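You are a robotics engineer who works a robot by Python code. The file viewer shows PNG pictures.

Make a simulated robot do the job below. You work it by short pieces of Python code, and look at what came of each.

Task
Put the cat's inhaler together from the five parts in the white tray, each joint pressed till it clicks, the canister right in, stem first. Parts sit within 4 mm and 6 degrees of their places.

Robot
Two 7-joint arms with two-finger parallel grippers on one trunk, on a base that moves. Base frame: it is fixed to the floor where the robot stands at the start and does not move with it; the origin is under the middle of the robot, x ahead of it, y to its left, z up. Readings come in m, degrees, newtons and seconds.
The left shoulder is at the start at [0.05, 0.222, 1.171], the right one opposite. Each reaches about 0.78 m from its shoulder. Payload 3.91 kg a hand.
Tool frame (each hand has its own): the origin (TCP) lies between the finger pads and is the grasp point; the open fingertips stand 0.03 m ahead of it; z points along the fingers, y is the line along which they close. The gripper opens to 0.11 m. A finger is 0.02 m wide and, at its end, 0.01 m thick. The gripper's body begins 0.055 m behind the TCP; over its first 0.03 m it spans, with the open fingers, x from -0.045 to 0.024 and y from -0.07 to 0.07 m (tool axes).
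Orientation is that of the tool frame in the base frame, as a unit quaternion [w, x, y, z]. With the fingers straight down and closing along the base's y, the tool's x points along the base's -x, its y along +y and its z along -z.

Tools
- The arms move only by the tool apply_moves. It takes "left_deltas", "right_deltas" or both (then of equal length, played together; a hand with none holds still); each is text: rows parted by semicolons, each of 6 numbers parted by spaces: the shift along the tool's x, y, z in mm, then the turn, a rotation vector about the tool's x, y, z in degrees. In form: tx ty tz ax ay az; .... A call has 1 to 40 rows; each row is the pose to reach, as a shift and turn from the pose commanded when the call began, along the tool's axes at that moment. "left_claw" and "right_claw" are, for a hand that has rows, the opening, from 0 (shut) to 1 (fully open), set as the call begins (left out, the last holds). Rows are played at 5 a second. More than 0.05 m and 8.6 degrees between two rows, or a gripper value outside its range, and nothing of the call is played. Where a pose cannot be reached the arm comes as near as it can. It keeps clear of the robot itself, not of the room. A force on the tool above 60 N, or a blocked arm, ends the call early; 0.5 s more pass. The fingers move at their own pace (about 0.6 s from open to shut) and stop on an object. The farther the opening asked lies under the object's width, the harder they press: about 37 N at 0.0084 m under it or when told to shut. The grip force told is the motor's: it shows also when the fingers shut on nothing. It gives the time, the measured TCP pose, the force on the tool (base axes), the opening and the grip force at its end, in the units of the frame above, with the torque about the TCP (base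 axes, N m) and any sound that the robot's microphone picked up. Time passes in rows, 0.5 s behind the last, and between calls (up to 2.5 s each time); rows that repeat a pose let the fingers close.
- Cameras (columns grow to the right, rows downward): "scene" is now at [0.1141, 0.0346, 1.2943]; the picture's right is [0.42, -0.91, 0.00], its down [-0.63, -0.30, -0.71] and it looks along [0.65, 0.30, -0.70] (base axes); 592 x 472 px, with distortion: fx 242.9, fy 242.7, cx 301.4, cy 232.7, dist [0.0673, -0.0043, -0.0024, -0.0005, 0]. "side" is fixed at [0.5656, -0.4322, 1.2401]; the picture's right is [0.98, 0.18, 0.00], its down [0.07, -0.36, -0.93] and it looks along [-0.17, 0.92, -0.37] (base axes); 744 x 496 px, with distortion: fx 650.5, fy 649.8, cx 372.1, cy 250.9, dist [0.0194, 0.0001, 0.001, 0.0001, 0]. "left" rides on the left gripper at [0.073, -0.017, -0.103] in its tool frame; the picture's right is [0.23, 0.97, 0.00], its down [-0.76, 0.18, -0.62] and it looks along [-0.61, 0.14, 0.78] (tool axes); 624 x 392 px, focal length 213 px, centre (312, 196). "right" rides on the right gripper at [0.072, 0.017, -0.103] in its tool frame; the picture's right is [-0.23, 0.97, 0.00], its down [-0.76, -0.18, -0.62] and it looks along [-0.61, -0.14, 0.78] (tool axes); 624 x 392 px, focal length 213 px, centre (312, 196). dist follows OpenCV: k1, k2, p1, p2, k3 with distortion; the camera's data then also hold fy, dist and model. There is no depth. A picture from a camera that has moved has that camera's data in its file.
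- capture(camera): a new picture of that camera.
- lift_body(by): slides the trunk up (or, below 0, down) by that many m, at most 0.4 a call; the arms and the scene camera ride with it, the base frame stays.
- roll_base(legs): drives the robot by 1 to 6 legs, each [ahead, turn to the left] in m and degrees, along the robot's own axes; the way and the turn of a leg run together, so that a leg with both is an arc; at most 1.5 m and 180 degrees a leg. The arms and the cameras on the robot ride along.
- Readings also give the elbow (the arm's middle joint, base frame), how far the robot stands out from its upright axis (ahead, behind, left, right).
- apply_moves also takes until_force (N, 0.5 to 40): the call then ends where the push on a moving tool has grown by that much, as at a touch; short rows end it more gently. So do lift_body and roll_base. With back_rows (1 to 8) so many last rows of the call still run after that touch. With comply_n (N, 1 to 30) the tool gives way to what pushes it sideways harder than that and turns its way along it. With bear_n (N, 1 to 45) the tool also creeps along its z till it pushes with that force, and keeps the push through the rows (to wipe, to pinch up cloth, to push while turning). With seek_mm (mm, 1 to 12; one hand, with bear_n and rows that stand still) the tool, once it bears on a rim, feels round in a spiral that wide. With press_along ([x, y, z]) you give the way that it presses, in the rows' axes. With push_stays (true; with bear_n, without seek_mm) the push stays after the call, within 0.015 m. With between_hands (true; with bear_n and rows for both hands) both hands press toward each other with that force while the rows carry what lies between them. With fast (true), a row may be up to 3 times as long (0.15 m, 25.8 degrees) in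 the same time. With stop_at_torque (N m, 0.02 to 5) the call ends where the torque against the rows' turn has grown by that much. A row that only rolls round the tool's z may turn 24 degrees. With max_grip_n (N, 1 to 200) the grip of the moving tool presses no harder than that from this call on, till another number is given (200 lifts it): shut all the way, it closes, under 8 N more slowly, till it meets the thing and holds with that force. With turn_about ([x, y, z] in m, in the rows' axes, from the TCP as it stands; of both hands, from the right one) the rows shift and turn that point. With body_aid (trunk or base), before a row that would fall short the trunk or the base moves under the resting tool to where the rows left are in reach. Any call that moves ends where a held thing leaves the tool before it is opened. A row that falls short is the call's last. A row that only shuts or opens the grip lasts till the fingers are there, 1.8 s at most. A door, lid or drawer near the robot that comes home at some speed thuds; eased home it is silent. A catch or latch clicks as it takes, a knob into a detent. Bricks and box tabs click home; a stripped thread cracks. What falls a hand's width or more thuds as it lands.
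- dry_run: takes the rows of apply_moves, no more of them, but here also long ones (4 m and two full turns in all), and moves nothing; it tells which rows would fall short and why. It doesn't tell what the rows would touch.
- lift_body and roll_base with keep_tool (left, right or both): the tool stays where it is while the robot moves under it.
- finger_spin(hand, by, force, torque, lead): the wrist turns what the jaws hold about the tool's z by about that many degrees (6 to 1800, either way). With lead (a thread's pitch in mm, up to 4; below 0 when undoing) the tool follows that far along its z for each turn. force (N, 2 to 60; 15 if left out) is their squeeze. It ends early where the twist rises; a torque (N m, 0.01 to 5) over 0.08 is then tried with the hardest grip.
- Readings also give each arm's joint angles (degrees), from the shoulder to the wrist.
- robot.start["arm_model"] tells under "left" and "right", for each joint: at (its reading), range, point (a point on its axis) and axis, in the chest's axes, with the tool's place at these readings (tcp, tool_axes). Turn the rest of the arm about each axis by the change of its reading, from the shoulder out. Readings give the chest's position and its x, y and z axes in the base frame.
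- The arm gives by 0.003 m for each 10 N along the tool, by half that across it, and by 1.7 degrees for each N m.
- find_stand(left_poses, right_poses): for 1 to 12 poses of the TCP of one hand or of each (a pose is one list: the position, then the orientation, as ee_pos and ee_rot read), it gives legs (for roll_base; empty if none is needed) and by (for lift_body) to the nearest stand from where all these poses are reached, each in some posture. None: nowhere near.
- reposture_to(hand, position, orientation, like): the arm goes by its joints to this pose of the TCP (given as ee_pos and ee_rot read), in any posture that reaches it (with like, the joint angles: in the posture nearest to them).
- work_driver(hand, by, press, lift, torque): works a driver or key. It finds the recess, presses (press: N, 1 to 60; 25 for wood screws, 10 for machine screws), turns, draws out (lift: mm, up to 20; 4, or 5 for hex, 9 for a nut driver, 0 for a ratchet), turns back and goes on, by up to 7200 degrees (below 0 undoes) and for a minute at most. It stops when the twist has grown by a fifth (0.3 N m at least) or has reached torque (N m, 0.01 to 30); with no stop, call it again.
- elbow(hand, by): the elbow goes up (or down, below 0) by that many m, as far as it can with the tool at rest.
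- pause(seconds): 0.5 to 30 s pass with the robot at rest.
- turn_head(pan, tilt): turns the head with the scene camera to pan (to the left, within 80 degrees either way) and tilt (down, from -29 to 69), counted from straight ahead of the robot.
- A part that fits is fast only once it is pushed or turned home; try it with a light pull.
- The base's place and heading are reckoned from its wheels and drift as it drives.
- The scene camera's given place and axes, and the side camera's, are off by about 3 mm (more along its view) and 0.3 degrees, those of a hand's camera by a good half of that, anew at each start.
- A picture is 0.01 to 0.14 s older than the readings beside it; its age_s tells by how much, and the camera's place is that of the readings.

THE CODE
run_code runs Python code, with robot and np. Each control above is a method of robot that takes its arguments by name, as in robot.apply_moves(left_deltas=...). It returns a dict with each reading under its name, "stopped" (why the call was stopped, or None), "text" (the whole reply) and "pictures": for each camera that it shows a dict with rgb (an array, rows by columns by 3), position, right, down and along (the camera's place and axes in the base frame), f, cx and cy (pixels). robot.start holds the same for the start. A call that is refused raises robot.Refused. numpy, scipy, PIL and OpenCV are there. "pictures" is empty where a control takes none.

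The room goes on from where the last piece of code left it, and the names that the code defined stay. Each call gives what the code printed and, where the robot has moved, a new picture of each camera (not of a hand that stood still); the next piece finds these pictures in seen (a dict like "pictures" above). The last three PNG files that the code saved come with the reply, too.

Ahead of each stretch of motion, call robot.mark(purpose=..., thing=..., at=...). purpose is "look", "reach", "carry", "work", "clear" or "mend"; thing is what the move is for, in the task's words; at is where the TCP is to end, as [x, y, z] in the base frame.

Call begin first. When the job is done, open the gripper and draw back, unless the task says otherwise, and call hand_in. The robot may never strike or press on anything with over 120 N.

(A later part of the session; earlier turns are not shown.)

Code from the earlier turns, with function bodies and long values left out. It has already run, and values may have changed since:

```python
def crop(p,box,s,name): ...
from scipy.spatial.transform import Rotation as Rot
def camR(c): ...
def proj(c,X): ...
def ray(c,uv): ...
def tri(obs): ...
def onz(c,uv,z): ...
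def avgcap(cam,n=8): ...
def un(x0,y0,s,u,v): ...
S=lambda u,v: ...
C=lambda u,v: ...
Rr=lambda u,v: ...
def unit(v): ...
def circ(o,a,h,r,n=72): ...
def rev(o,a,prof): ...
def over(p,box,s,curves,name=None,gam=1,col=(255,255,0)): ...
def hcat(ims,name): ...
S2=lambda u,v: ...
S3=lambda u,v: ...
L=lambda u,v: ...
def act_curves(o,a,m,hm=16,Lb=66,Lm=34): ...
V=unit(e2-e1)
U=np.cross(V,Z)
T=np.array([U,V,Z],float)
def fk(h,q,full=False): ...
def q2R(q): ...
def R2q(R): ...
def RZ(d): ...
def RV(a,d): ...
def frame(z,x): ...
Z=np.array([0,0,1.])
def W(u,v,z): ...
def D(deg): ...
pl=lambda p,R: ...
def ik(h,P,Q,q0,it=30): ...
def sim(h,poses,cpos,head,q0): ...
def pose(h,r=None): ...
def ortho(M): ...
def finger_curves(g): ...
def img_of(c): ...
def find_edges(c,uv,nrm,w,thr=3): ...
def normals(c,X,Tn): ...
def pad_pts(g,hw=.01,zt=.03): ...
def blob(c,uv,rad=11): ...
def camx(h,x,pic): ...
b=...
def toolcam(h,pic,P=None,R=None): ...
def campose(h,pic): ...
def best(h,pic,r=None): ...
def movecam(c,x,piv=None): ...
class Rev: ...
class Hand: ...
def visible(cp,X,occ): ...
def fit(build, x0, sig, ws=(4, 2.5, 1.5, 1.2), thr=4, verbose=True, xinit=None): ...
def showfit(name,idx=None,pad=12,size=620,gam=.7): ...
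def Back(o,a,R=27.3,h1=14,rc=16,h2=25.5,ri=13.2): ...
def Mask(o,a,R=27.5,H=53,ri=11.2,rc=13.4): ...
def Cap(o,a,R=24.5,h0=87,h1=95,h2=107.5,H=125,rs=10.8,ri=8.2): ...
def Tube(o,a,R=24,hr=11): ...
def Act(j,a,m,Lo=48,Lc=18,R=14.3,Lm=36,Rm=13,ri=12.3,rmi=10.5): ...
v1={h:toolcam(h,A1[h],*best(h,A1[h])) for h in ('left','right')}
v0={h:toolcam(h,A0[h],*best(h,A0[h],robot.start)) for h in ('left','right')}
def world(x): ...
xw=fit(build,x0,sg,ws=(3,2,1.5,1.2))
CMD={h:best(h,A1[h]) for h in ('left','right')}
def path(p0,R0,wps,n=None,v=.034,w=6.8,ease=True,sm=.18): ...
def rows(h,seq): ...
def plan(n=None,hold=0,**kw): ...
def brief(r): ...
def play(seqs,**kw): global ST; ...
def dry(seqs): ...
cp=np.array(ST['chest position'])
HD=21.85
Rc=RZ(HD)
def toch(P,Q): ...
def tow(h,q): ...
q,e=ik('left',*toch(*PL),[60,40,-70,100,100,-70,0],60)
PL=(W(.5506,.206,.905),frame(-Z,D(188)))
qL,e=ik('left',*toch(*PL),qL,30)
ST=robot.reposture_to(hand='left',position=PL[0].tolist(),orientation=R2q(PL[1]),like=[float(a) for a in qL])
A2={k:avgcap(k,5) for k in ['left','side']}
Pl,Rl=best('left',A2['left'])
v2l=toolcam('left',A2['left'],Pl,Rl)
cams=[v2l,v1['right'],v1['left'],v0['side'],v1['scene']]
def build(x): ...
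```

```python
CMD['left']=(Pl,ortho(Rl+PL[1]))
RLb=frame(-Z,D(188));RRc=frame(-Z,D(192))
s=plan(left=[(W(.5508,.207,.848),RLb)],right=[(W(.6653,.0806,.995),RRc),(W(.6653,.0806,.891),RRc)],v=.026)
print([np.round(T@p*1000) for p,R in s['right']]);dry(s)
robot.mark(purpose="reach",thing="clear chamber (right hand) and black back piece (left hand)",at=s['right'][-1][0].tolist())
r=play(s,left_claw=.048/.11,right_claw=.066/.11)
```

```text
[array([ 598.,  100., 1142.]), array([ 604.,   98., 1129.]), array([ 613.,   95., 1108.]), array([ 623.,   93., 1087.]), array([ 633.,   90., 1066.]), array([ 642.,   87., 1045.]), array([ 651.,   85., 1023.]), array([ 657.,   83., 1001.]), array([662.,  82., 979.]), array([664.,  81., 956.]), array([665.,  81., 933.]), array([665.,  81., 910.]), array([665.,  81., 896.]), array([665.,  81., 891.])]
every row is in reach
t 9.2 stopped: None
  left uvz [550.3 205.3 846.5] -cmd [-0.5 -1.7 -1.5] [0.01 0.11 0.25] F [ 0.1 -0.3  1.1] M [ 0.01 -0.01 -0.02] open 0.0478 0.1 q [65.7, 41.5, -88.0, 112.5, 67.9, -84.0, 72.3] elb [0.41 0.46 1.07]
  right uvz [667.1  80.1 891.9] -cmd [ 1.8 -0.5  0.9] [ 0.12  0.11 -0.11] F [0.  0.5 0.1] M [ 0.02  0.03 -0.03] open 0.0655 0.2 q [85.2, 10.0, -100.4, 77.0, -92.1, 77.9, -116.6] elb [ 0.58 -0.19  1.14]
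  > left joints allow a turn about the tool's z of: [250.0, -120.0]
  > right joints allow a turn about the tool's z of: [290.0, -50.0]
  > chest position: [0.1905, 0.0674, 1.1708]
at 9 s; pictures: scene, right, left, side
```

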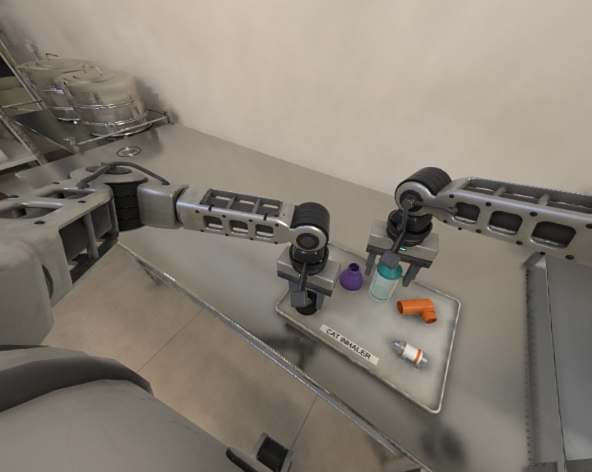

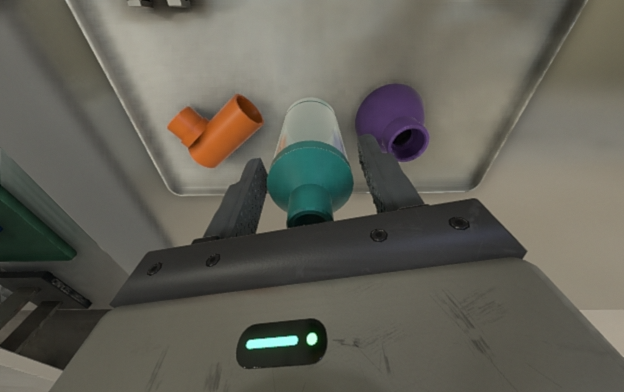

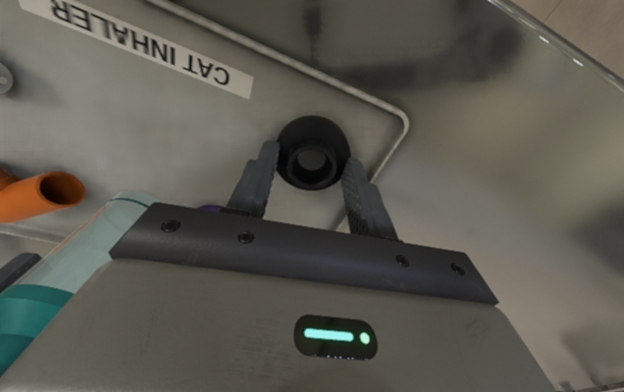

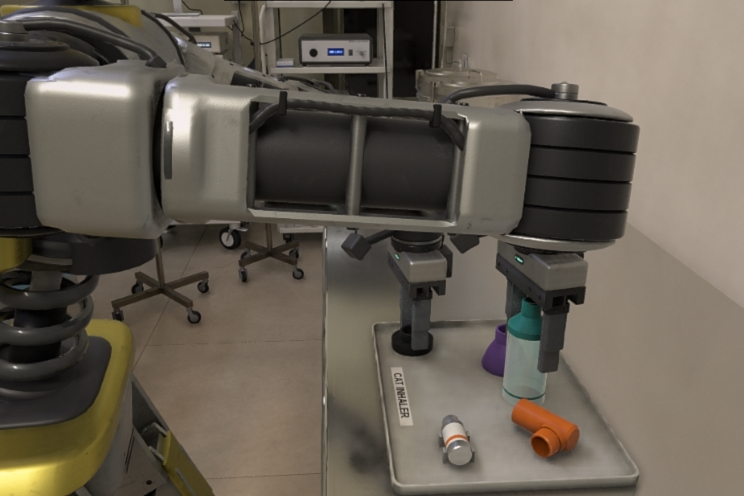

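```python
A3={k:avgcap(k,6) for k in ['left','right','side']}
for h in CMD: print(h,T@campose(h,A3[h])[0])
P3={h:best(h,A3[h]) for h in CMD}
v3={h:toolcam(h,A3[h],*P3[h]) for h in CMD}
def Back(o,a,R=27.5,h1=12.5,rc=16.5,h2=24.5,ri=13.4): return Rev(o,a,[(0,R),(h1,R),(h1+.01,rc),(h2,rc)],[(0,24.2),(11,24.2),(11.01,ri),(h2,ri)],[(0,R),(h1,R),(h2,ri)],[0])
def Mask(o,a,R=29,H=52,ri=11.4,rc=14): return Rev(o,a,[(0,R),(8,R-1.5),(16,R-4),(26,R-8.5),(H-15,rc),(H,rc)],[(0,26),(H-16,9),(H-15,ri),(H,ri)],[(0,R),(H,ri)],[])
def Cap(o,a,R=24.3,h0=87,h1=95,h2=108,H=125,rs=11,ri=8): return Rev(o,a,[(h0,R),(h1,R),(h2,rs),(H-1,rs),(H,rs-1)],[(h0,23),(h1,23),(h2,ri),(H,ri)],[(h0,R),(h1,R),(H,ri)],[(0,4),1,2])
def build(x):
    bk=[Back(W(x[0]/1e3,x[1]/1e3,x[6]/1e3),Z,x[7],x[8],16.5,x[9],x[10])];ch=W(x[4]/1e3,x[5]/1e3,x[6]/1e3)
    ot=[Mask(W(x[2]/1e3,x[3]/1e3,x[6]/1e3),Z,*x[11:14]),Cap(ch,Z,*x[14:21]),Tube(ch,Z,x[21])]
    vs=[(v3['left'],bk,[Hand(*P3['left'],.048)]),(v3['right'],ot,[Hand(*P3['right'],.0655)]),(v2l,bk,[]),(v1['right'],bk+ot,[]),(v1['left'],bk+ot,[]),(v0['side'],bk+ot,[])]
    return [(movecam(c,np.r_[x[22+3*i:25+3*i],0,0,0]),p,o) for i,(c,p,o) in enumerate(vs)]
x3=fit(build,np.r_[550.5,206.3,661.9,149.6,665.5,80.4,801.6, 27.5,12.5,24.5,13.4, 29,52,11.4, 24.3,87,95,108,125,11,8,24,np.zeros(15),2.3,3,-1.5],[3]*7+[1]*15+[.6]*9+[1]*6+[4]*3,ws=(3,2,1.5,1.2),thr=3)
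print('back in L',P3['left'][1].T@(W(*x3[[0,1,6]]/1e3)-P3['left'][0]-x3[22:25]/1e3)*1e3)
print('chamber in R',P3['right'][1].T@(W(*x3[[4,5,6]]/1e3)-P3['right'][0]-x3[25:28]/1e3)*1e3)
showfit('a.png',[0,1],size=800,gam=.6)
over(A3['right'],(160,85,275,175),10,[],'b.png',gam=.7)
over(A3['side'],(380,290,450,365),10,[],'c.png',gam=.5)
```

```text
left [0.5505 0.2085 0.8469]
right [0.6673 0.0798 0.8916]
x [550.39 206.46 661.82 149.78 665.43  80.93 802.06  27.59  12.36  23.82  13.34  29.03  52.09  11.72  23.92  87.05  94.5  106.67 125.03  10.68   7.77  23.72
   0.36  -0.36   0.35   0.36   1.    -0.28  -0.32  -0.7   -0.43  -0.41  -0.05   0.45  -0.65   0.17   0.45   2.23   2.44  -0.71] 
sd [0.33 0.32 0.44 0.33 0.44 0.35 0.58 0.08 0.24 0.24 0.08 0.13 0.23 0.1  0.08 0.24 0.25 0.52 0.28 0.1  0.1  0.08 0.34 0.33 0.42 0.38 0.34 0.4  0.34 0.33 0.45
 0.33 0.34 0.61 0.47 0.55 0.52 0.39 1.53 0.66] n [98, 217, 121, 421, 317, 392] rms 0.42
back in L [ 0.2443  0.0183 45.0114]
chamber in R [ 2.1571  0.4206 89.397 ]
at 9 s; pictures: a.png, b.png, c.png
```

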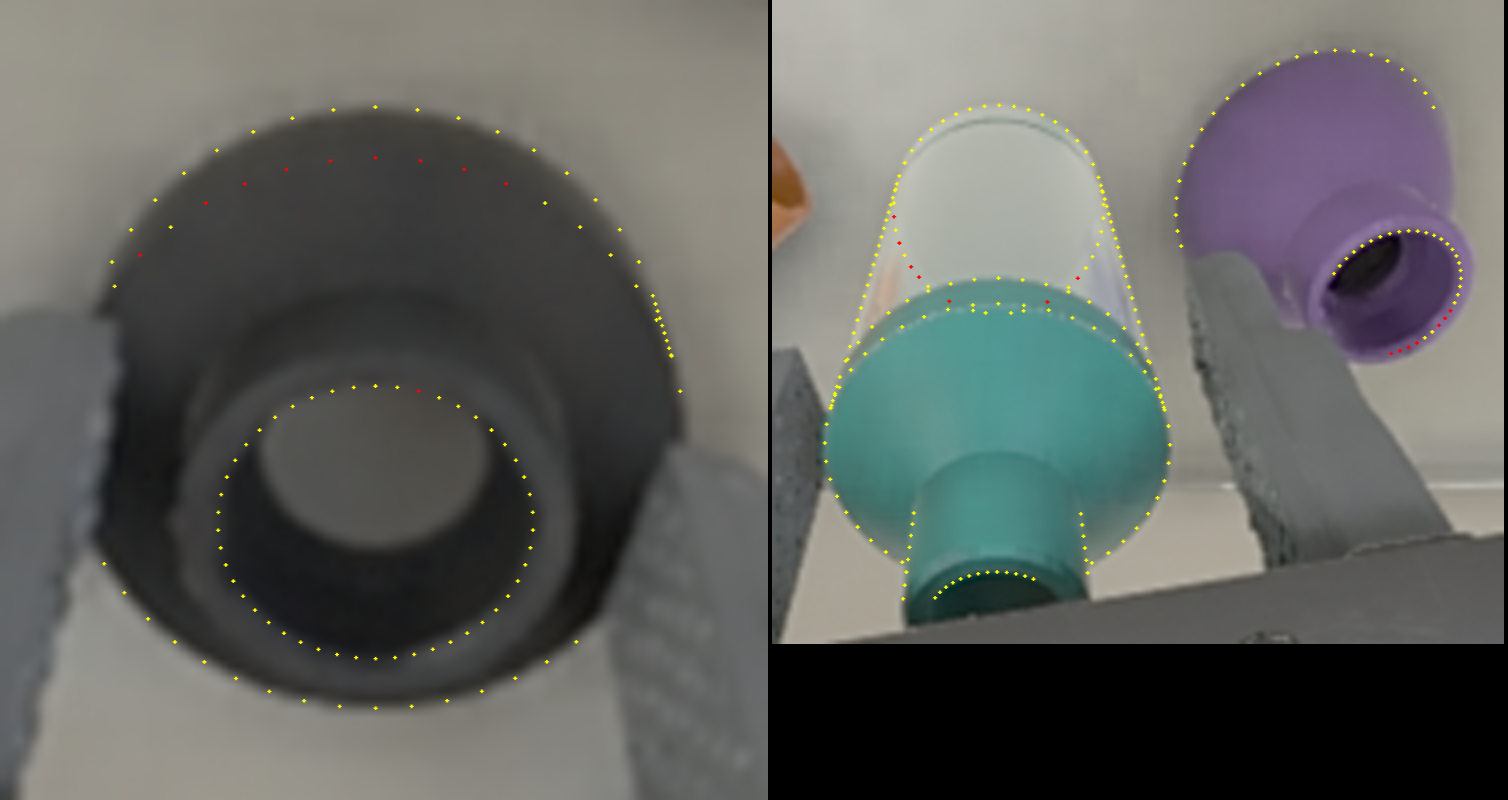

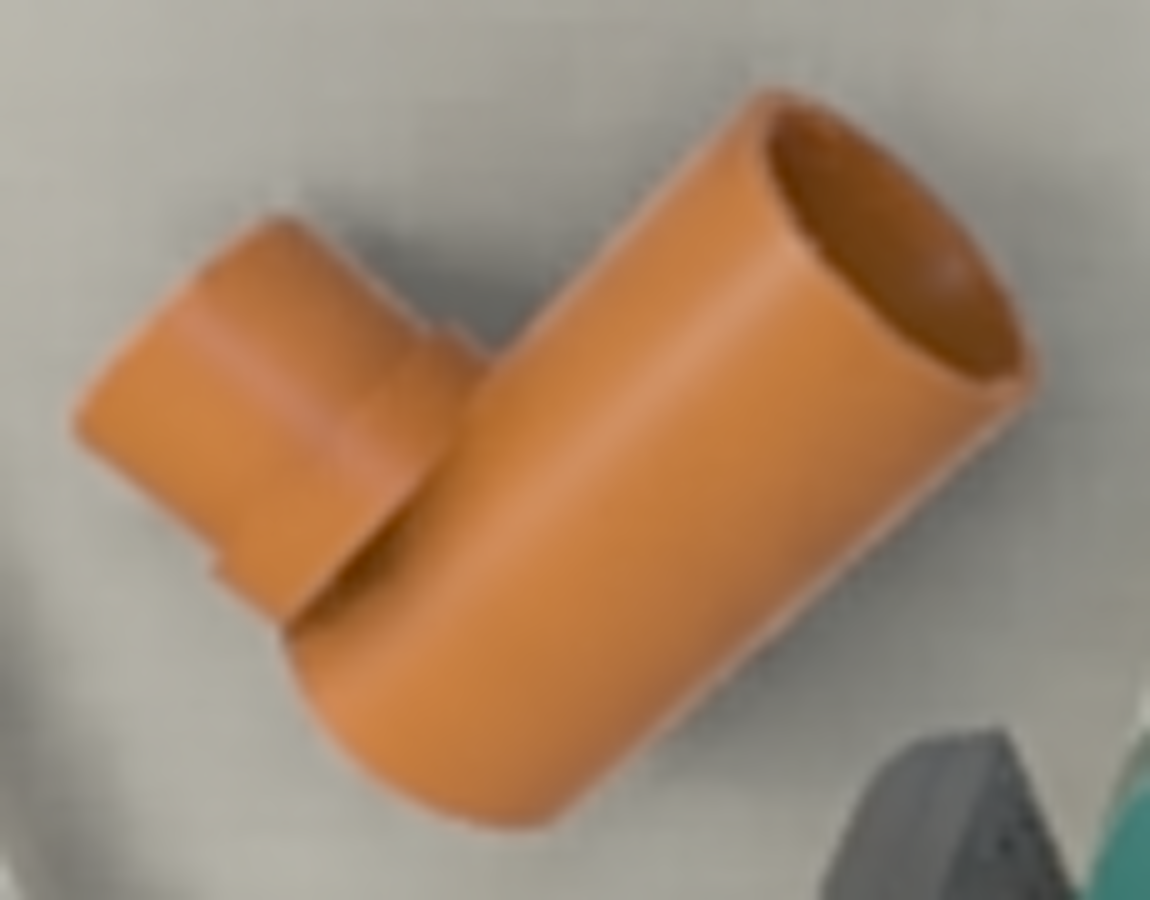

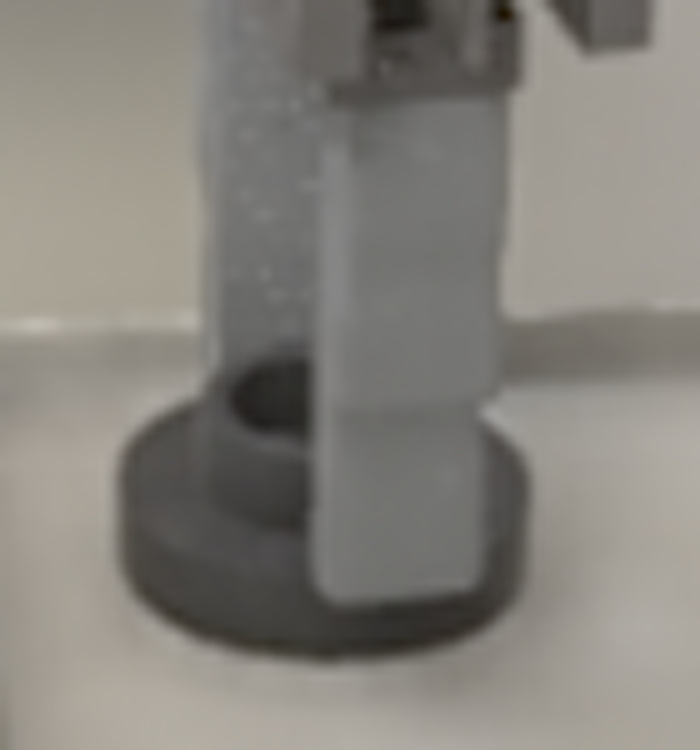

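```python
def rel(h,d=(0,0,0),a=(0,0,0)):
    p,R=CMD[h];return (p+R@np.array(d,float)/1000,R@Rot.from_rotvec(np.radians(a)).as_matrix())
CMD['left']=(P3['left'][0]+x3[22:25]/1e3,ortho(P3['left'][1]+CMD['left'][1]))
CMD['right']=(P3['right'][0]+x3[25:28]/1e3,ortho(P3['right'][1]+CMD['right'][1]))
r=play({'left':[rel('left',(0.2,0,1.7))],'right':[rel('right',(2.0,0.4,1.5))]})
r=play({h:[CMD[h]]*2 for h in CMD},left_claw=0,right_claw=0)
```

```text
t 9.7 stopped: None
  left uvz [550.3 205.3 846.5] -cmd [-0.3 -1.1  1.1] [-0.01 -0.04  0.13] F [-0.3 -0.3  4.9] M [ 0.   -0.02  0.  ] open 0.0478 0.0 q [65.7, 41.5, -88.0, 112.5, 67.8, -84.0, 72.4] elb [0.41 0.46 1.07]
  right uvz [664.9  80.7 889.9] -cmd [-0.9 -0.2 -0.1] [ 0.07 -0.06 -0.11] F [ 0.3 -0.9  0.7] M [-0.   -0.02  0.01] open 0.0655 0.0 q [85.0, 10.1, -100.6, 77.6, -92.4, 77.6, -116.0] elb [ 0.58 -0.19  1.14]
  > left joints allow a turn about the tool's z of: [250.0, -120.0]
  > right joints allow a turn about the tool's z of: [290.0, -50.0]
  > chest position: [0.1903, 0.0674, 1.1708]
t 10.8 stopped: None
  left uvz [550.7 205.1 846.9] -cmd [ 0.2 -1.3  1.5] [0.34 0.05 0.24] F [-0.2 -0.4  5.5] M [ 0.11  0.1  -0.03] open 0.0328 37.0 q [65.8, 41.3, -88.0, 112.4, 67.7, -84.4, 72.6] elb [0.41 0.46 1.08]
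  right uvz [664.6  80.4 889.9] -cmd [-1.1 -0.4 -0.1] [ 0.07 -0.06 -0.11] F [ 0.3 -0.8 -0.3] M [ 0.02 -0.03  0.01] open 0.0469 36.9 q [85.0, 10.2, -100.6, 77.8, -92.4, 77.6, -115.9] elb [ 0.58 -0.19  1.14]
  > left joints allow a turn about the tool's z of: [250.0, -120.0]
  > right joints allow a turn about the tool's z of: [290.0, -50.0]
  > chest position: [0.1904, 0.0673, 1.1707]
at 11 s; pictures: scene, right, left, side
```

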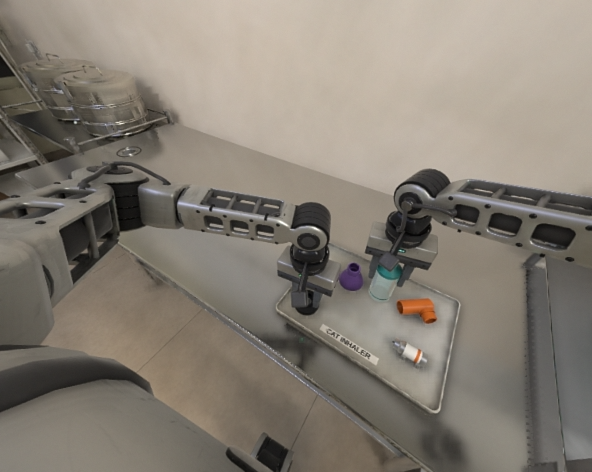

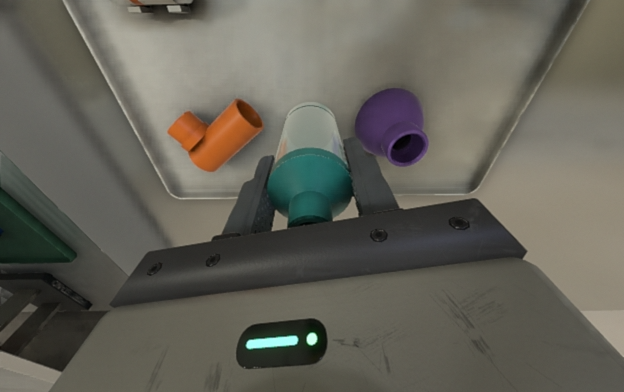

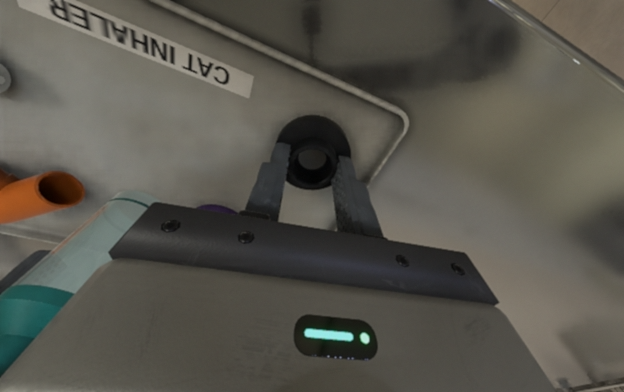

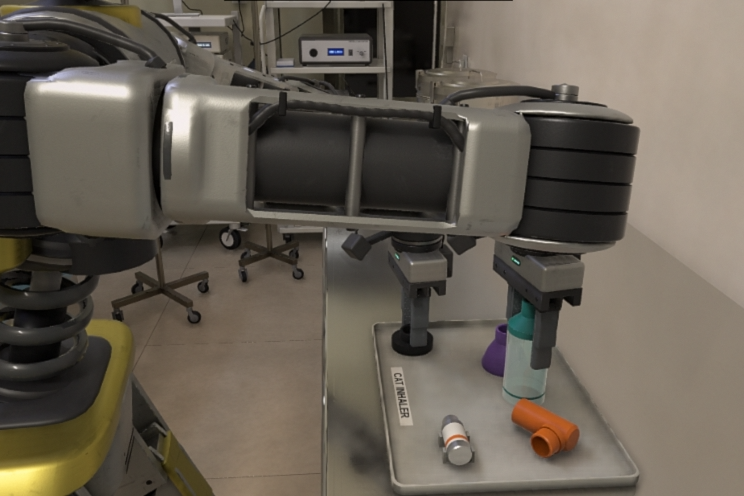

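```python
from scipy.spatial import cKDTree
def boxp(x,y,z,s=.006):
    g=[np.linspace(a,b,max(2,int((b-a)/s)+1)) for a,b in (x,y,z)];P=np.stack(np.meshgrid(*g),-1).reshape(-1,3)
    m=np.zeros(len(P),bool)
    for i,(a,b) in enumerate((x,y,z)): m|=np.isclose(P[:,i],a)|np.isclose(P[:,i],b)
    return P[m]
def handp(h,g,fing=True):
    sy=-1 if h=='left' else 1
    o=[boxp((-.024,.024),(-.066,.066),(-.108,-.055)),boxp((-.045,-.02),(-.03,.03),(-.108,-.058)),boxp((.058,.112),(sy*.02-.022,sy*.02+.022),(-.16,-.09))]
    o+=[circ([0,0,0],Z,z,.047,36) for z in np.arange(-.235,-.105,.008)]
    if fing:
        for s in (1,-1): o+=[boxp((-.01,.01),sorted((s*g/2,s*(g/2+.01))),(.005,.03),.003),boxp((-.0125,.0125),sorted((s*g/2,s*(g/2+.016))),(-.055,.005),.004)]
    return np.vstack(o)
def clear(s,gl,gr,fing=True):
    n=max(len(v) for v in s.values());o=[];hl=handp('left',gl,fing);hr=handp('right',gr)
    for i in range(n):
        (pl_,Rl_),(pr_,Rr_)=[s[h][i] if h in s else CMD[h] for h in ('left','right')]
        o.append(int(1000*cKDTree(hl@Rl_.T+pl_).query(hr@Rr_.T+pr_)[0].min()))
    return o
A4={k:avgcap(k,4) for k in ['left','right']};P4={h:best(h,A4[h]) for h in CMD}
JA=D(95);J=W(.58,.14,1.06)
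RLj=frame(-JA,D(185));RRj=frame(JA,Z)
s=plan(left=[(CMD['left'][0]+[0,0,.06]+.008*V,RLb),(J+JA*.07,RLj)],right=[(CMD['right'][0]+[0,0,.06]-.004*V,RRc),(J-JA*.113,RRj)],v=.026,w=6.2)
print(len(s['left']),clear(s,.033,.047));dry(s)
print([np.round(T@(p+R@[0,0,.088])*1000) for p,R in s['right']])
```

```text
28 [45, 45, 45, 46, 49, 56, 64, 75, 85, 91, 98, 98, 98, 96, 95, 94, 95, 95, 97, 99, 103, 106, 111, 115, 119, 121, 123, 123]
every row is in reach
[array([666.,  81., 805.]), array([666.,  80., 813.]), array([666.,  79., 826.]), array([665.,  78., 843.]), array([661.,  78., 859.]), array([654.,  80., 868.]), array([645.,  82., 875.]), array([637.,  85., 882.]), array([628.,  88., 890.]), array([621.,  91., 898.]), array([614.,  94., 906.]), array([607.,  97., 916.]), array([602., 101., 925.]), array([596., 104., 935.]), array([592., 107., 945.]), array([588., 109., 956.]), array([585., 112., 967.]), array([582., 114., 977.]), array([580., 116., 989.]), array([ 579.,  117., 1000.]), array([ 578.,  118., 1011.]), array([ 578.,  118., 1022.]), array([ 579.,  118., 1033.]), array([ 580.,  117., 1043.]), array([ 581.,  117., 1051.]), array([ 581.,  116., 1056.]), array([ 582.,  115., 1059.]), array([ 582.,  115., 1060.])]
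at 11 s; pictures: scene, side
```

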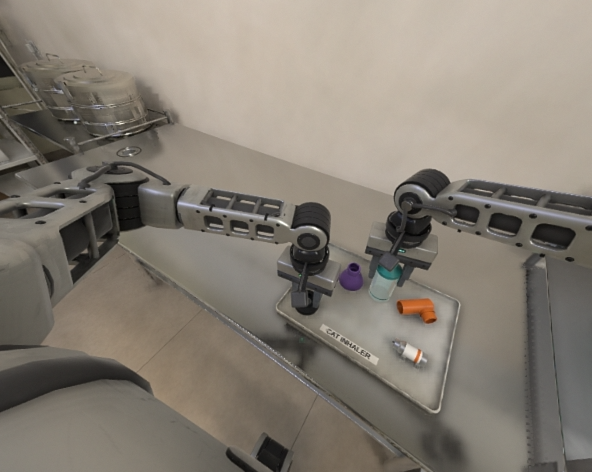

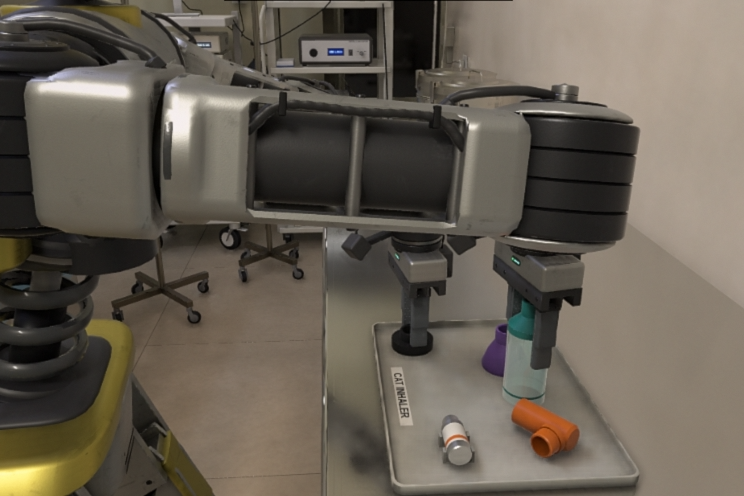

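```python
robot.mark(purpose="carry",thing="back piece onto the chamber's open end",at=s['left'][-1][0].tolist())
r=play(s)
A5={k:avgcap(k,6) for k in ['left','right','scene','side']};P5={h:best(h,A5[h]) for h in CMD}
hcat([over(A5['left'],(240,40,390,220),4,[],gam=.6),over(A5['right'],(240,40,390,220),4,[],gam=.6)],'a.png')
```

```text
t 17.0 stopped: None
  left uvz [ 574.1  209.8 1058.1] -cmd [ 0.2  0.1 -1.9] [-0.34 -0.14  0.09] F [-0.6 -0.5  0.1] M [-0.02 -0.04 -0.05] open 0.0328 37.3 q [33.3, 58.8, -39.3, 105.4, 152.2, -59.8, 5.7] elb [0.29 0.51 1.04]
  right uvz [ 586.7   27.7 1059.1] -cmd [-3.1  0.3 -0.9] [-0.09 -0.4  -0.08] F [0.5 0.6 0. ] M [ 0.01 -0.    0.  ] open 0.047 36.0 q [50.0, 56.2, -64.5, 116.4, -25.1, 32.2, -87.7] elb [ 0.45 -0.41  1.06]
  > left joints allow a turn about the tool's z of: [210.0, -170.0]
  > right joints allow a turn about the tool's z of: [320.0, -120.0]
  > chest position: [0.1906, 0.0676, 1.1706]
at 17 s; pictures: scene, right, left, side, a.png
```

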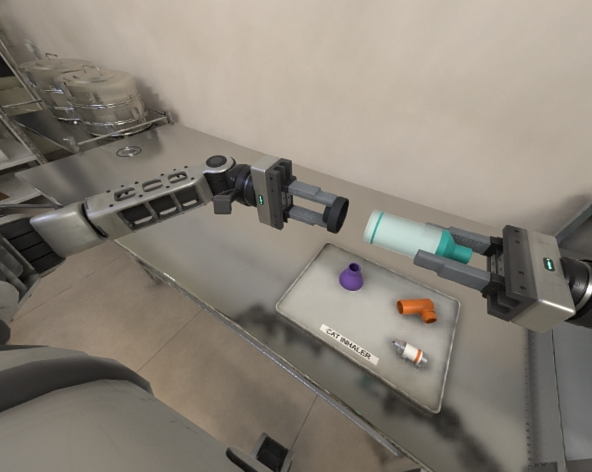

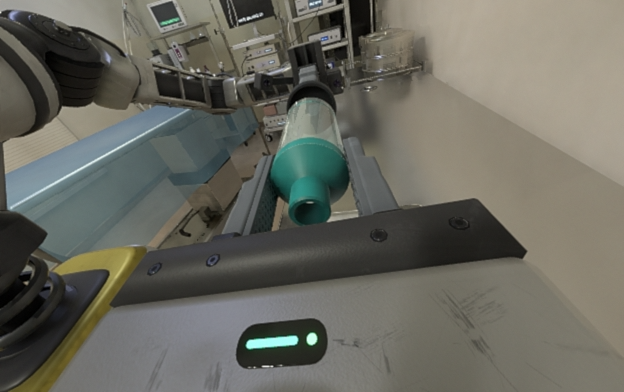

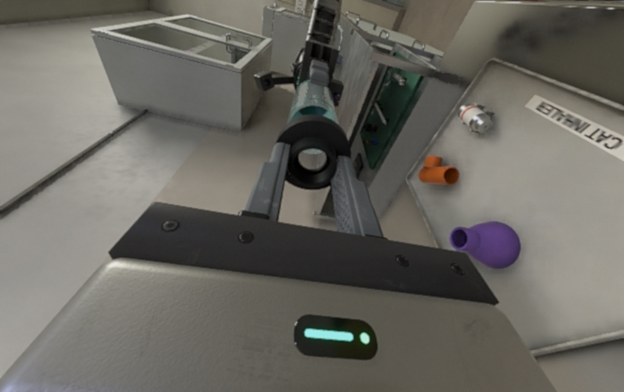

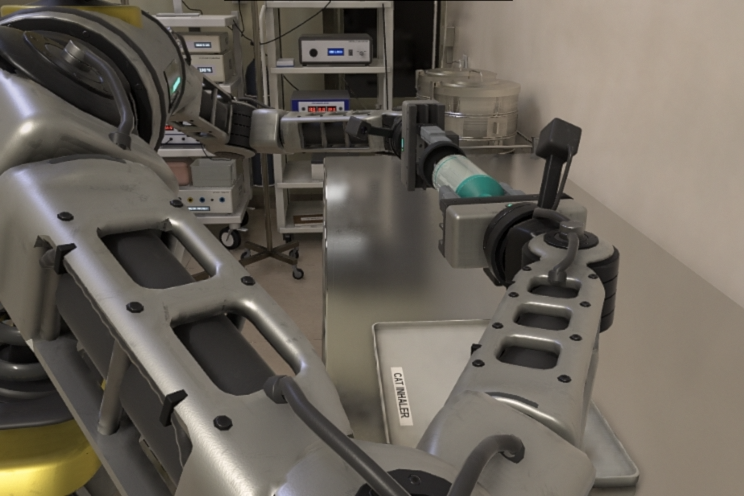

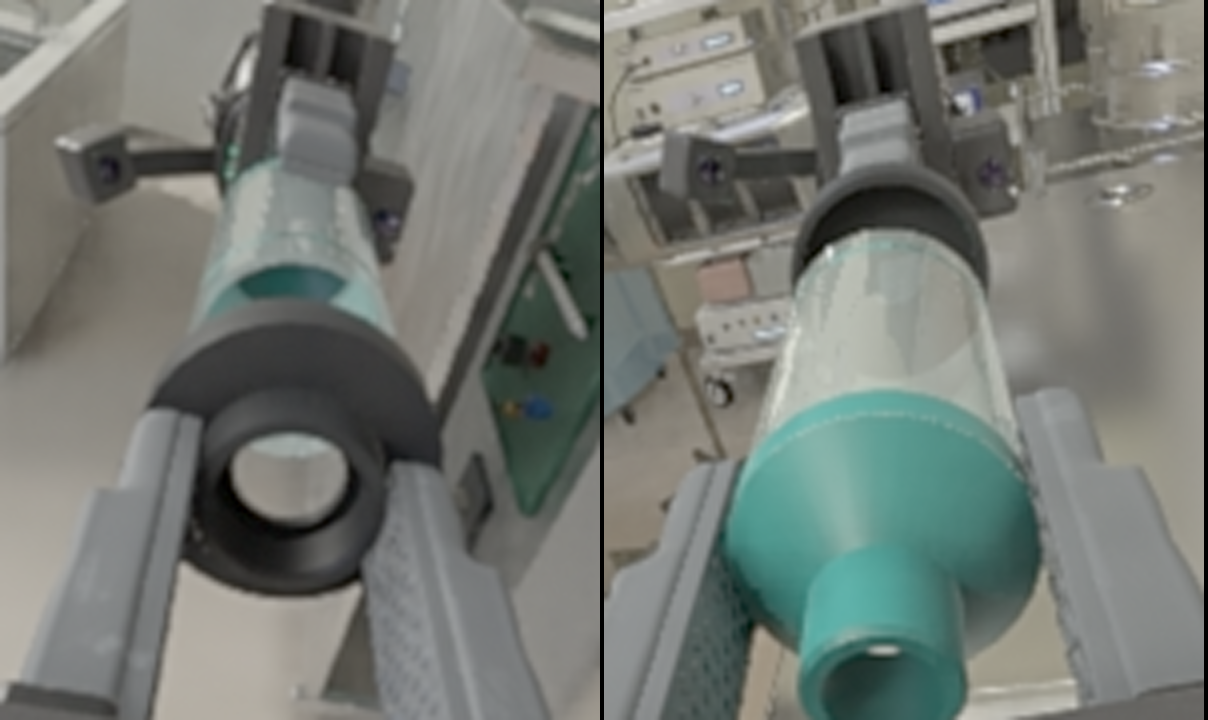

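```python
def Back(o,a,R=27.6,h1=14,rc=16.5,h2=24.3,ri=13.35,Ri=24.4): return Rev(o,a,[(0,R),(h1-1,R),(h1,R-1),(h1+.01,rc),(h2,rc)],[(0,Ri),(11,Ri),(11.01,11.3),(13,11.3),(13.01,ri),(h2,ri)],[(0,R),(0,Ri),(h1-1,R),(h2,ri)],[0])
def Cap(o,a,R=24.0,h0=87,h1=94.5,h2=107,H=125,rs=10.7,ri=7.8): return Rev(o,a,[(h0,R),(h1,R),(h2,rs),(H-1,rs),(H,rs-1)],[(h0,22),(h1,22),(h2,ri),(H,ri)],[(h0,R),(h1,R),(H,ri)],[(0,4),1,2])
def Tube(o,a,R=23.7): return Rev(o,a,[(0,R),(87,R)],[],[(0,R)],[(0,20)],occ=False)
I3=np.eye(3);O3=np.zeros(3)
def ax(a,b,s=-1): return s*unit([np.tan(np.radians(a)),np.tan(np.radians(b)),1])
for A,xi in ((A4,[0,0,88,0,0]),(A5,[-7,0,88,-5,0])):
    c=toolcam('right',A['right'])
    xc=fit(lambda x:[(c,[Cap(x[:3]/1e3,ax(*x[3:5])),Tube(x[:3]/1e3,ax(*x[3:5]))],[Hand(O3,I3,.047)])],xi,[5,2,2,5,2],ws=(5,3,2,1.5))
showfit('a.png')
for A in (A4,A5):
    c=toolcam('left',A['left'])
    xk=fit(lambda x:[(c,[Back(x[:3]/1e3,ax(*x[3:5]))],[Hand(O3,I3,.033)])],[0,0,45,0,0],[2,2,1,1,1],ws=(3,2,1.5),thr=3)
showfit('b.png')
hcat([over(A5['scene'],(305,185,480,285),5,[],gam=.7),over(A5['side'],(410,130,510,210),5,[],gam=.7)],'c.png')
```

```text
x [-0.82 -0.36 87.35 -0.11 -0.1 ] 
sd [0.17 0.13 0.3  0.11 0.09] n [121] rms 0.42
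x [-6.26  0.71 88.66 -5.7   0.31] 
sd [0.27 0.15 0.64 0.2  0.1 ] n [117] rms 0.64
x [ 0.35  0.21 46.13 -0.17 -0.37] 
sd [0.21 0.15 0.4  0.44 0.51] n [93] rms 0.45
x [ 0.61  0.23 46.24 -0.55 -0.1 ] 
sd [0.24 0.19 0.43 0.38 0.53] n [99] rms 0.52
at 17 s; pictures: a.png, b.png, c.png
```

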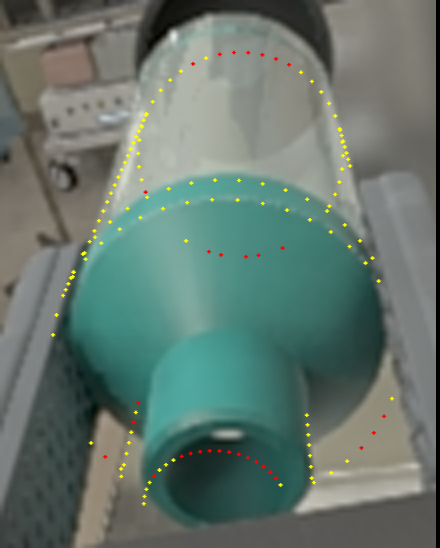

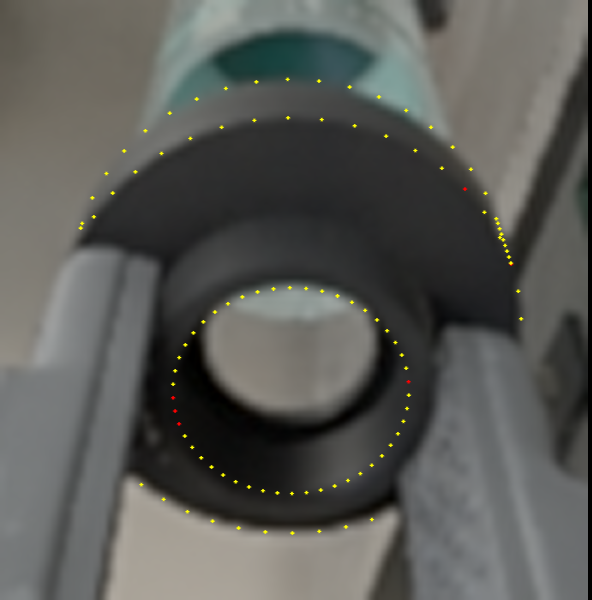

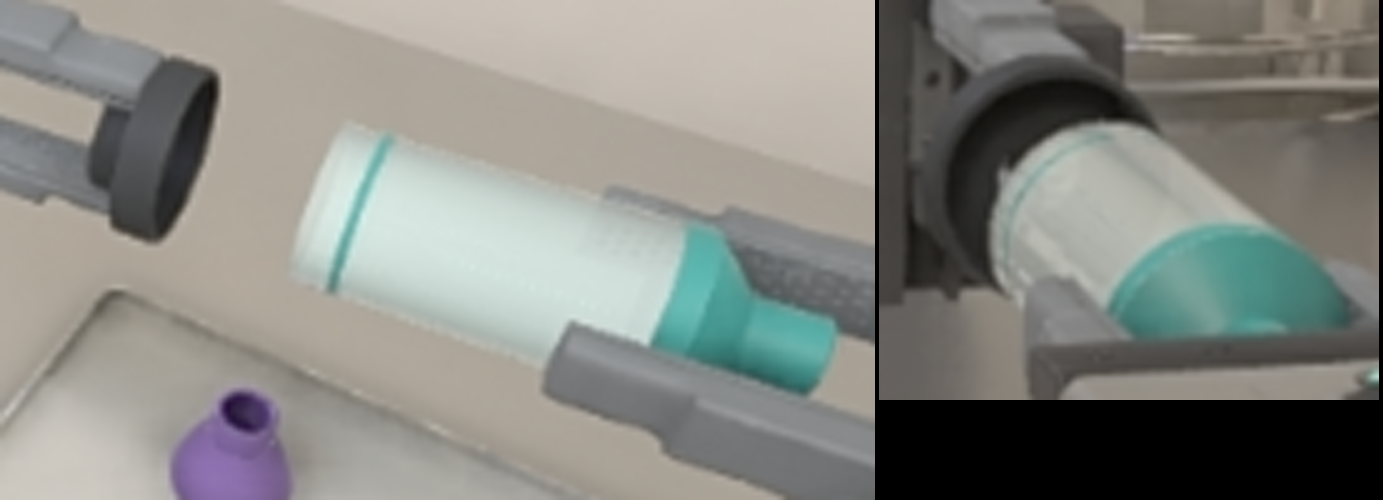

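```python
c=toolcam('right',A5['right'])
for xi in ([5,0,88,0,0],[0,0,98,0,0],[2,0,94,0,0]):
    xc=fit(lambda x:[(c,[Cap(x[:3]/1e3,ax(*x[3:5])),Tube(x[:3]/1e3,ax(*x[3:5]))],[Hand(O3,I3,.047)])],xi,[5,2,6,5,2],ws=(6,4,3,2,1.5))
showfit('a.png',size=800)
hcat([over(A['right'],(240,70,390,240),4,[],gam=.7) for A in (A4,A5)],'b.png')
```

```text
x [ -0.38   0.33 100.22   0.13   0.35] 
sd [0.16 0.12 0.3  0.11 0.08] n [161] rms 0.51
x [ -0.39   0.33 100.27   0.13   0.35] 
sd [0.16 0.12 0.3  0.12 0.08] n [161] rms 0.47
x [ -0.39   0.33 100.25   0.12   0.35] 
sd [0.16 0.12 0.3  0.12 0.08] n [161] rms 0.48
at 17 s; pictures: a.png, b.png
```

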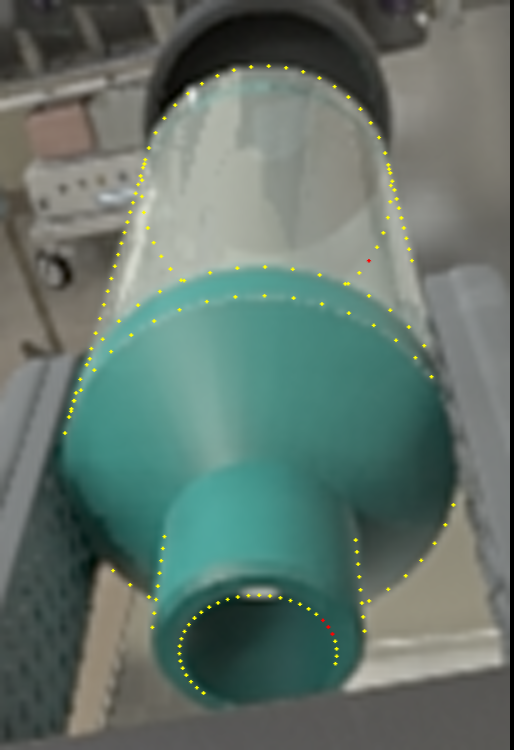

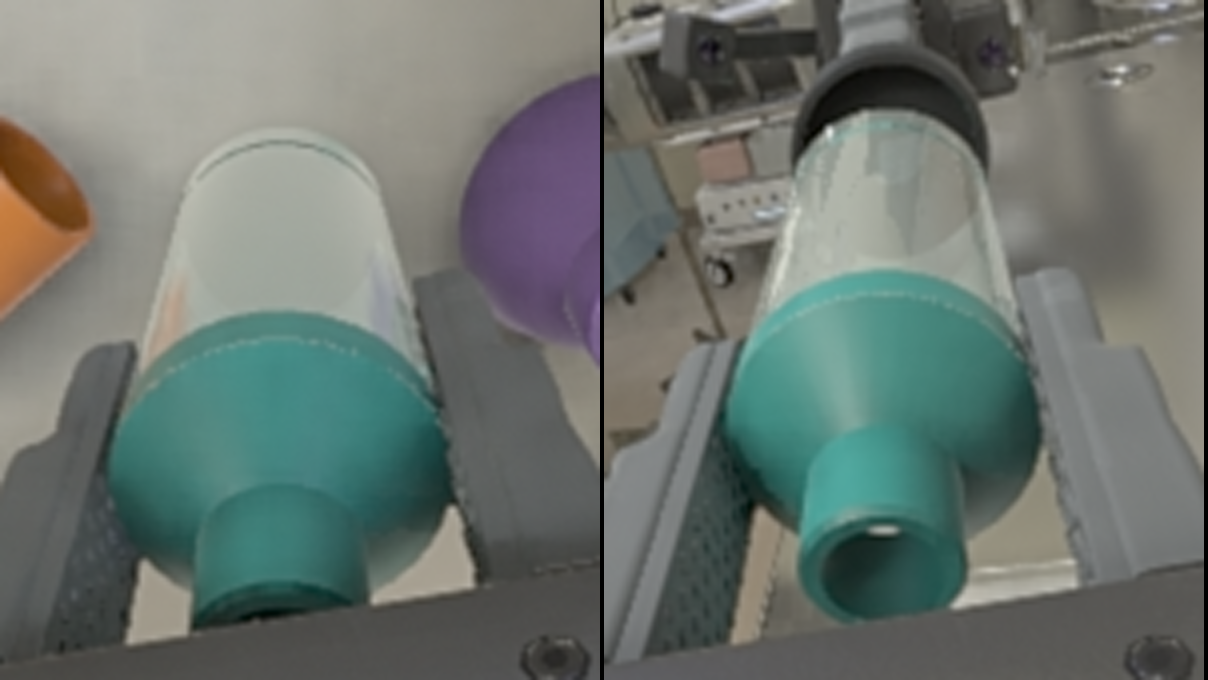

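```python
def inhand_ch(pic,xi=[-.4,.3,100,0,.3]):
    c=toolcam('right',pic)
    return fit(lambda x:[(c,[Cap(x[:3]/1e3,ax(*x[3:5])),Tube(x[:3]/1e3,ax(*x[3:5]))],[Hand(O3,I3,.047)])],xi,[3,2,6,3,2],ws=(4,3,2,1.5))
inhand_ch(r['pictures']['right']);inhand_ch(avgcap('right',2))
for h in CMD: print(h,T@campose(h,A5[h])[0],T@pose(h)[0])
def pert(P,x): return P[0]+T.T@np.array(x[:3])/1e3,Rot.from_rotvec(T.T@np.radians(x[3:6])).as_matrix()@P[1]
def mk5(x,PP=P5):
    L_=pert(PP['left'],x[0:6]);R_=PP['right']
    return L_,R_,(L_[0]+L_[1]@x[6:9]/1e3,L_[1]@ax(*x[9:11])),(R_[0]+R_[1]@x[11:14]/1e3,R_[1]@ax(*x[14:16]))
def build(x,A=A5,PP=P5):
    L_,R_,b,ch=mk5(x,PP);ps=[Back(*b),Cap(*ch),Tube(*ch)];ps[2].occ=True;oc=[Hand(*L_,.033),Hand(*R_,.047)]
    return [(toolcam('left',A['left'],*L_),ps,oc),(toolcam('right',A['right'],*R_),ps,oc),(movecam(A['scene'],np.r_[x[16:19],0,0,0]),ps,oc),(movecam(A['side'],np.r_[x[19:22],0,0,0]),ps,oc)]
for v in A5.values(): img_of(v)
x5=fit(build,np.r_[np.zeros(6),.4,.1,46,0,0,-.4,.3,100.2,0,.3,2,-2,1,2,2,-1],[1.5]*3+[.25]*3+[.5,.4,.7,.5,.5,1,.6,2,.6,.4]+[3]*6,ws=(3,2,1.5,1.2))
L_,R_,b,ch=mk5(x5)
print('back - chamber in R tool',R_[1].T@(b[0]-ch[0])*1e3,'angle',np.degrees(R_[1].T@np.cross(b[1],-ch[1])))
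showfit('a.png',[0,1]);showfit('b.png',[2,3],size=800)
```

```text
Traceback (most recent call last):
  File "code24", line 5, in <module>
    inhand_ch(r['pictures']['right']);inhand_ch(avgcap('right',2))
              ~~~~~~~~~~~~~^^^^^^^^^
KeyError: 'right'
at 17 s; pictures: none, as the robot has not moved
```

```python
print(r['pictures'].keys())
inhand_ch(avgcap('right',2))
for h in CMD: print(h,T@campose(h,A5[h])[0],T@pose(h)[0])
def pert(P,x): return P[0]+T.T@np.array(x[:3])/1e3,Rot.from_rotvec(T.T@np.radians(x[3:6])).as_matrix()@P[1]
def mk5(x,PP=P5):
    L_=pert(PP['left'],x[0:6]);R_=PP['right']
    return L_,R_,(L_[0]+L_[1]@x[6:9]/1e3,L_[1]@ax(*x[9:11])),(R_[0]+R_[1]@x[11:14]/1e3,R_[1]@ax(*x[14:16]))
def build(x,A=A5,PP=P5):
    L_,R_,b,ch=mk5(x,PP);ps=[Back(*b),Cap(*ch),Tube(*ch)];ps[2].occ=True;oc=[Hand(*L_,.033),Hand(*R_,.047)]
    return [(toolcam('left',A['left'],*L_),ps,oc),(toolcam('right',A['right'],*R_),ps,oc),(movecam(A['scene'],np.r_[x[16:19],0,0,0]),ps,oc),(movecam(A['side'],np.r_[x[19:22],0,0,0]),ps,oc)]
for v in A5.values(): img_of(v)
x5=fit(build,np.r_[np.zeros(6),.4,.1,46,0,0,-.4,.3,100.2,0,.3,2,-2,1,2,2,-1],[1.5]*3+[.25]*3+[.5,.4,.7,.5,.5,1,.6,2,.6,.4]+[3]*6,ws=(3,2,1.5,1.2))
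L_,R_,b,ch=mk5(x5)
print('back - chamber in R tool',R_[1].T@(b[0]-ch[0])*1e3,'angle',np.degrees(R_[1].T@np.cross(b[1],-ch[1])))
showfit('a.png',[0,1]);showfit('b.png',[2,3],size=800)
```

```text
dict_keys([])
x [ -0.4    0.34 100.24   0.11   0.35] 
sd [0.16 0.12 0.3  0.12 0.08] n [160] rms 0.47
left [0.5748 0.2105 1.0591] [0.5741 0.2098 1.0581]
right [0.5873 0.0269 1.0594] [0.5867 0.0277 1.0591]
x [ -2.12   2.87  -0.12   0.02   0.     0.27   0.93   0.11  45.75  -0.13  -0.19  -0.42   0.33 100.07   0.05   0.33   0.36  -1.     1.86   0.61   4.94   0.35] 
sd [0.26 0.46 0.21 0.1  0.25 0.12 0.16 0.12 0.33 0.24 0.27 0.13 0.11 0.25 0.08 0.07 0.57 0.31 0.48 0.2  1.96 0.47] n [191, 230, 245, 172] rms 0.48
back - chamber in R tool [ 0.0662  0.2511 40.4463] angle [-0.8198  0.4421 -0.0018]
at 17 s; pictures: a.png, b.png
```

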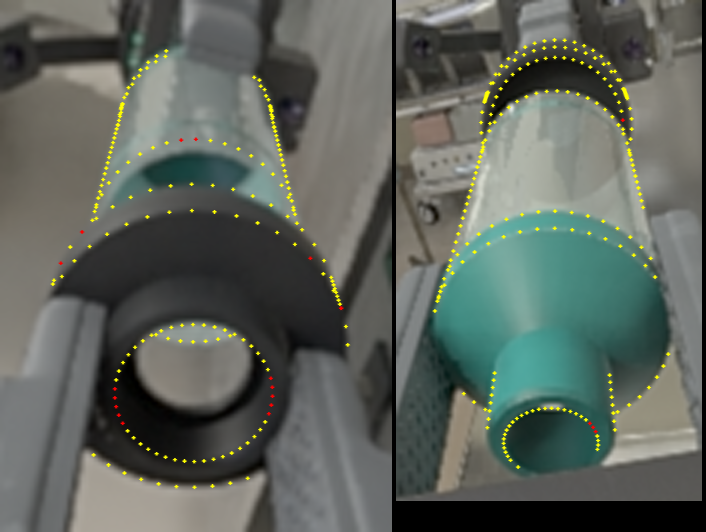

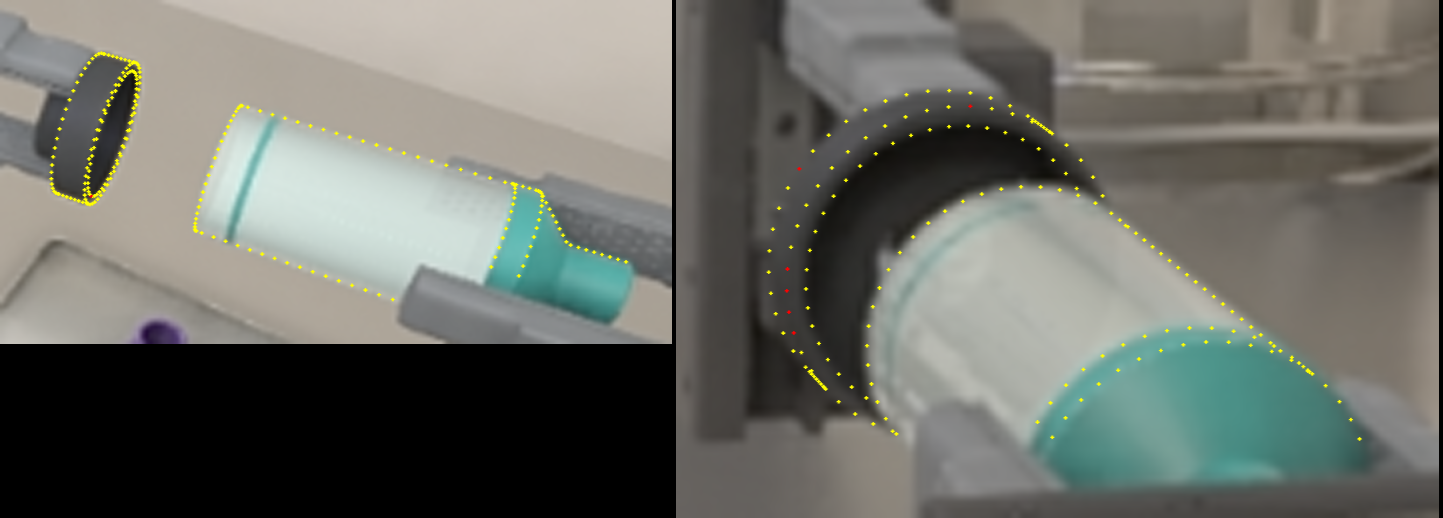

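```python
def vis_move(h,Pv,shift,rotv=(0,0,0),piv=None):
    # Pv: the hand's pose as seen; shift (m) and rotv (deg) in base axes about piv -> new commanded pose
    p,R=Pv;Q=Rot.from_rotvec(np.radians(rotv)).as_matrix();piv=p if piv is None else piv
    p2=piv+Q@(p-piv)+shift;R2=Q@R;pc,Rc_=CMD[h]
    return (pc+(p2-p),Q@Rc_)
axis=-ch[1];d=b[0]-ch[0];lat=d-axis*(d@axis);print(lat*1e3,d@axis)
tl=vis_move('left',L_,-lat-axis*.017,.7*np.degrees(np.cross(b[1],axis)),b[0]);tr=vis_move('right',R_,axis*.017)
r=play(plan(left=[tl],right=[tr],n=4))
A6={k:avgcap(k,6) for k in ['left','right','scene','side']};P6={h:best(h,A6[h]) for h in CMD}
for v in A6.values(): img_of(v)
xi=inhand_ch(A6['right'])
x0=np.r_[np.zeros(6),.4,.1,46,0,0,xi,2,-2,1,2,2,-1];xs=x5.copy();xs[11:16]=xi
x6=fit(lambda x:build(x,A6,P6),x0,[1.5]*3+[.25]*3+[.5,.4,.7,.5,.5,1,.6,2,.6,.4]+[3]*6,ws=(3,2,1.5,1.2),xinit=xs)
L_,R_,b,ch=mk5(x6,P6)
print('back - chamber in R tool',R_[1].T@(b[0]-ch[0])*1e3,'angle',np.degrees(R_[1].T@np.cross(b[1],-ch[1])))
showfit('a.png',[0,1]);showfit('b.png',[2,3],size=800)
```

```text
[0.0157 0.0053 0.0275] 0.04044715828196029
t 18.3 stopped: None
  left uvz [ 576.4  193.1 1060.3] -cmd [0.7 0.2 0.1] [ 0.16 -0.23 -0.  ] F [-0.5 -0.3 -0.2] M [ 0.03 -0.02  0.03] open 0.0328 36.8 q [32.7, 55.3, -37.3, 106.5, 147.0, -59.0, 9.9] elb [0.3  0.5  1.03]
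  right uvz [ 586.1   44.  1061.5] -cmd [-2.4 -0.4  1.5] [-0.15 -0.45 -0.13] F [-0.2  0.9 -0.5] M [-0.05  0.01  0.01] open 0.047 36.6 q [52.0, 53.5, -66.5, 116.2, -27.1, 29.6, -85.9] elb [ 0.47 -0.4   1.06]
  > left joints allow a turn about the tool's z of: [210.0, -170.0]
  > right joints allow a turn about the tool's z of: [330.0, -120.0]
  > chest position: [0.1905, 0.0676, 1.1705]
x [ -0.42   0.35 100.29   0.13   0.36] 
sd [0.15 0.12 0.3  0.11 0.08] n [162] rms 0.47
x [ -2.27   2.17   0.73  -0.02   0.     0.3    0.81   0.28  45.95  -0.21   0.27  -0.44   0.28 100.22   0.11   0.31   0.9   -1.54   2.51   0.42   5.25   1.4 ] 
sd [0.27 0.47 0.22 0.12 0.25 0.14 0.17 0.12 0.34 0.25 0.27 0.13 0.11 0.25 0.08 0.07 0.64 0.33 0.54 0.21 2.15 0.5 ] n [151, 230, 223, 162] rms 0.48
back - chamber in R tool [-1.2429 -0.3927  6.5622] angle [-0.3638 -0.7523  0.0048]
at 18 s; pictures: scene, right, left, side, a.png, b.png
```

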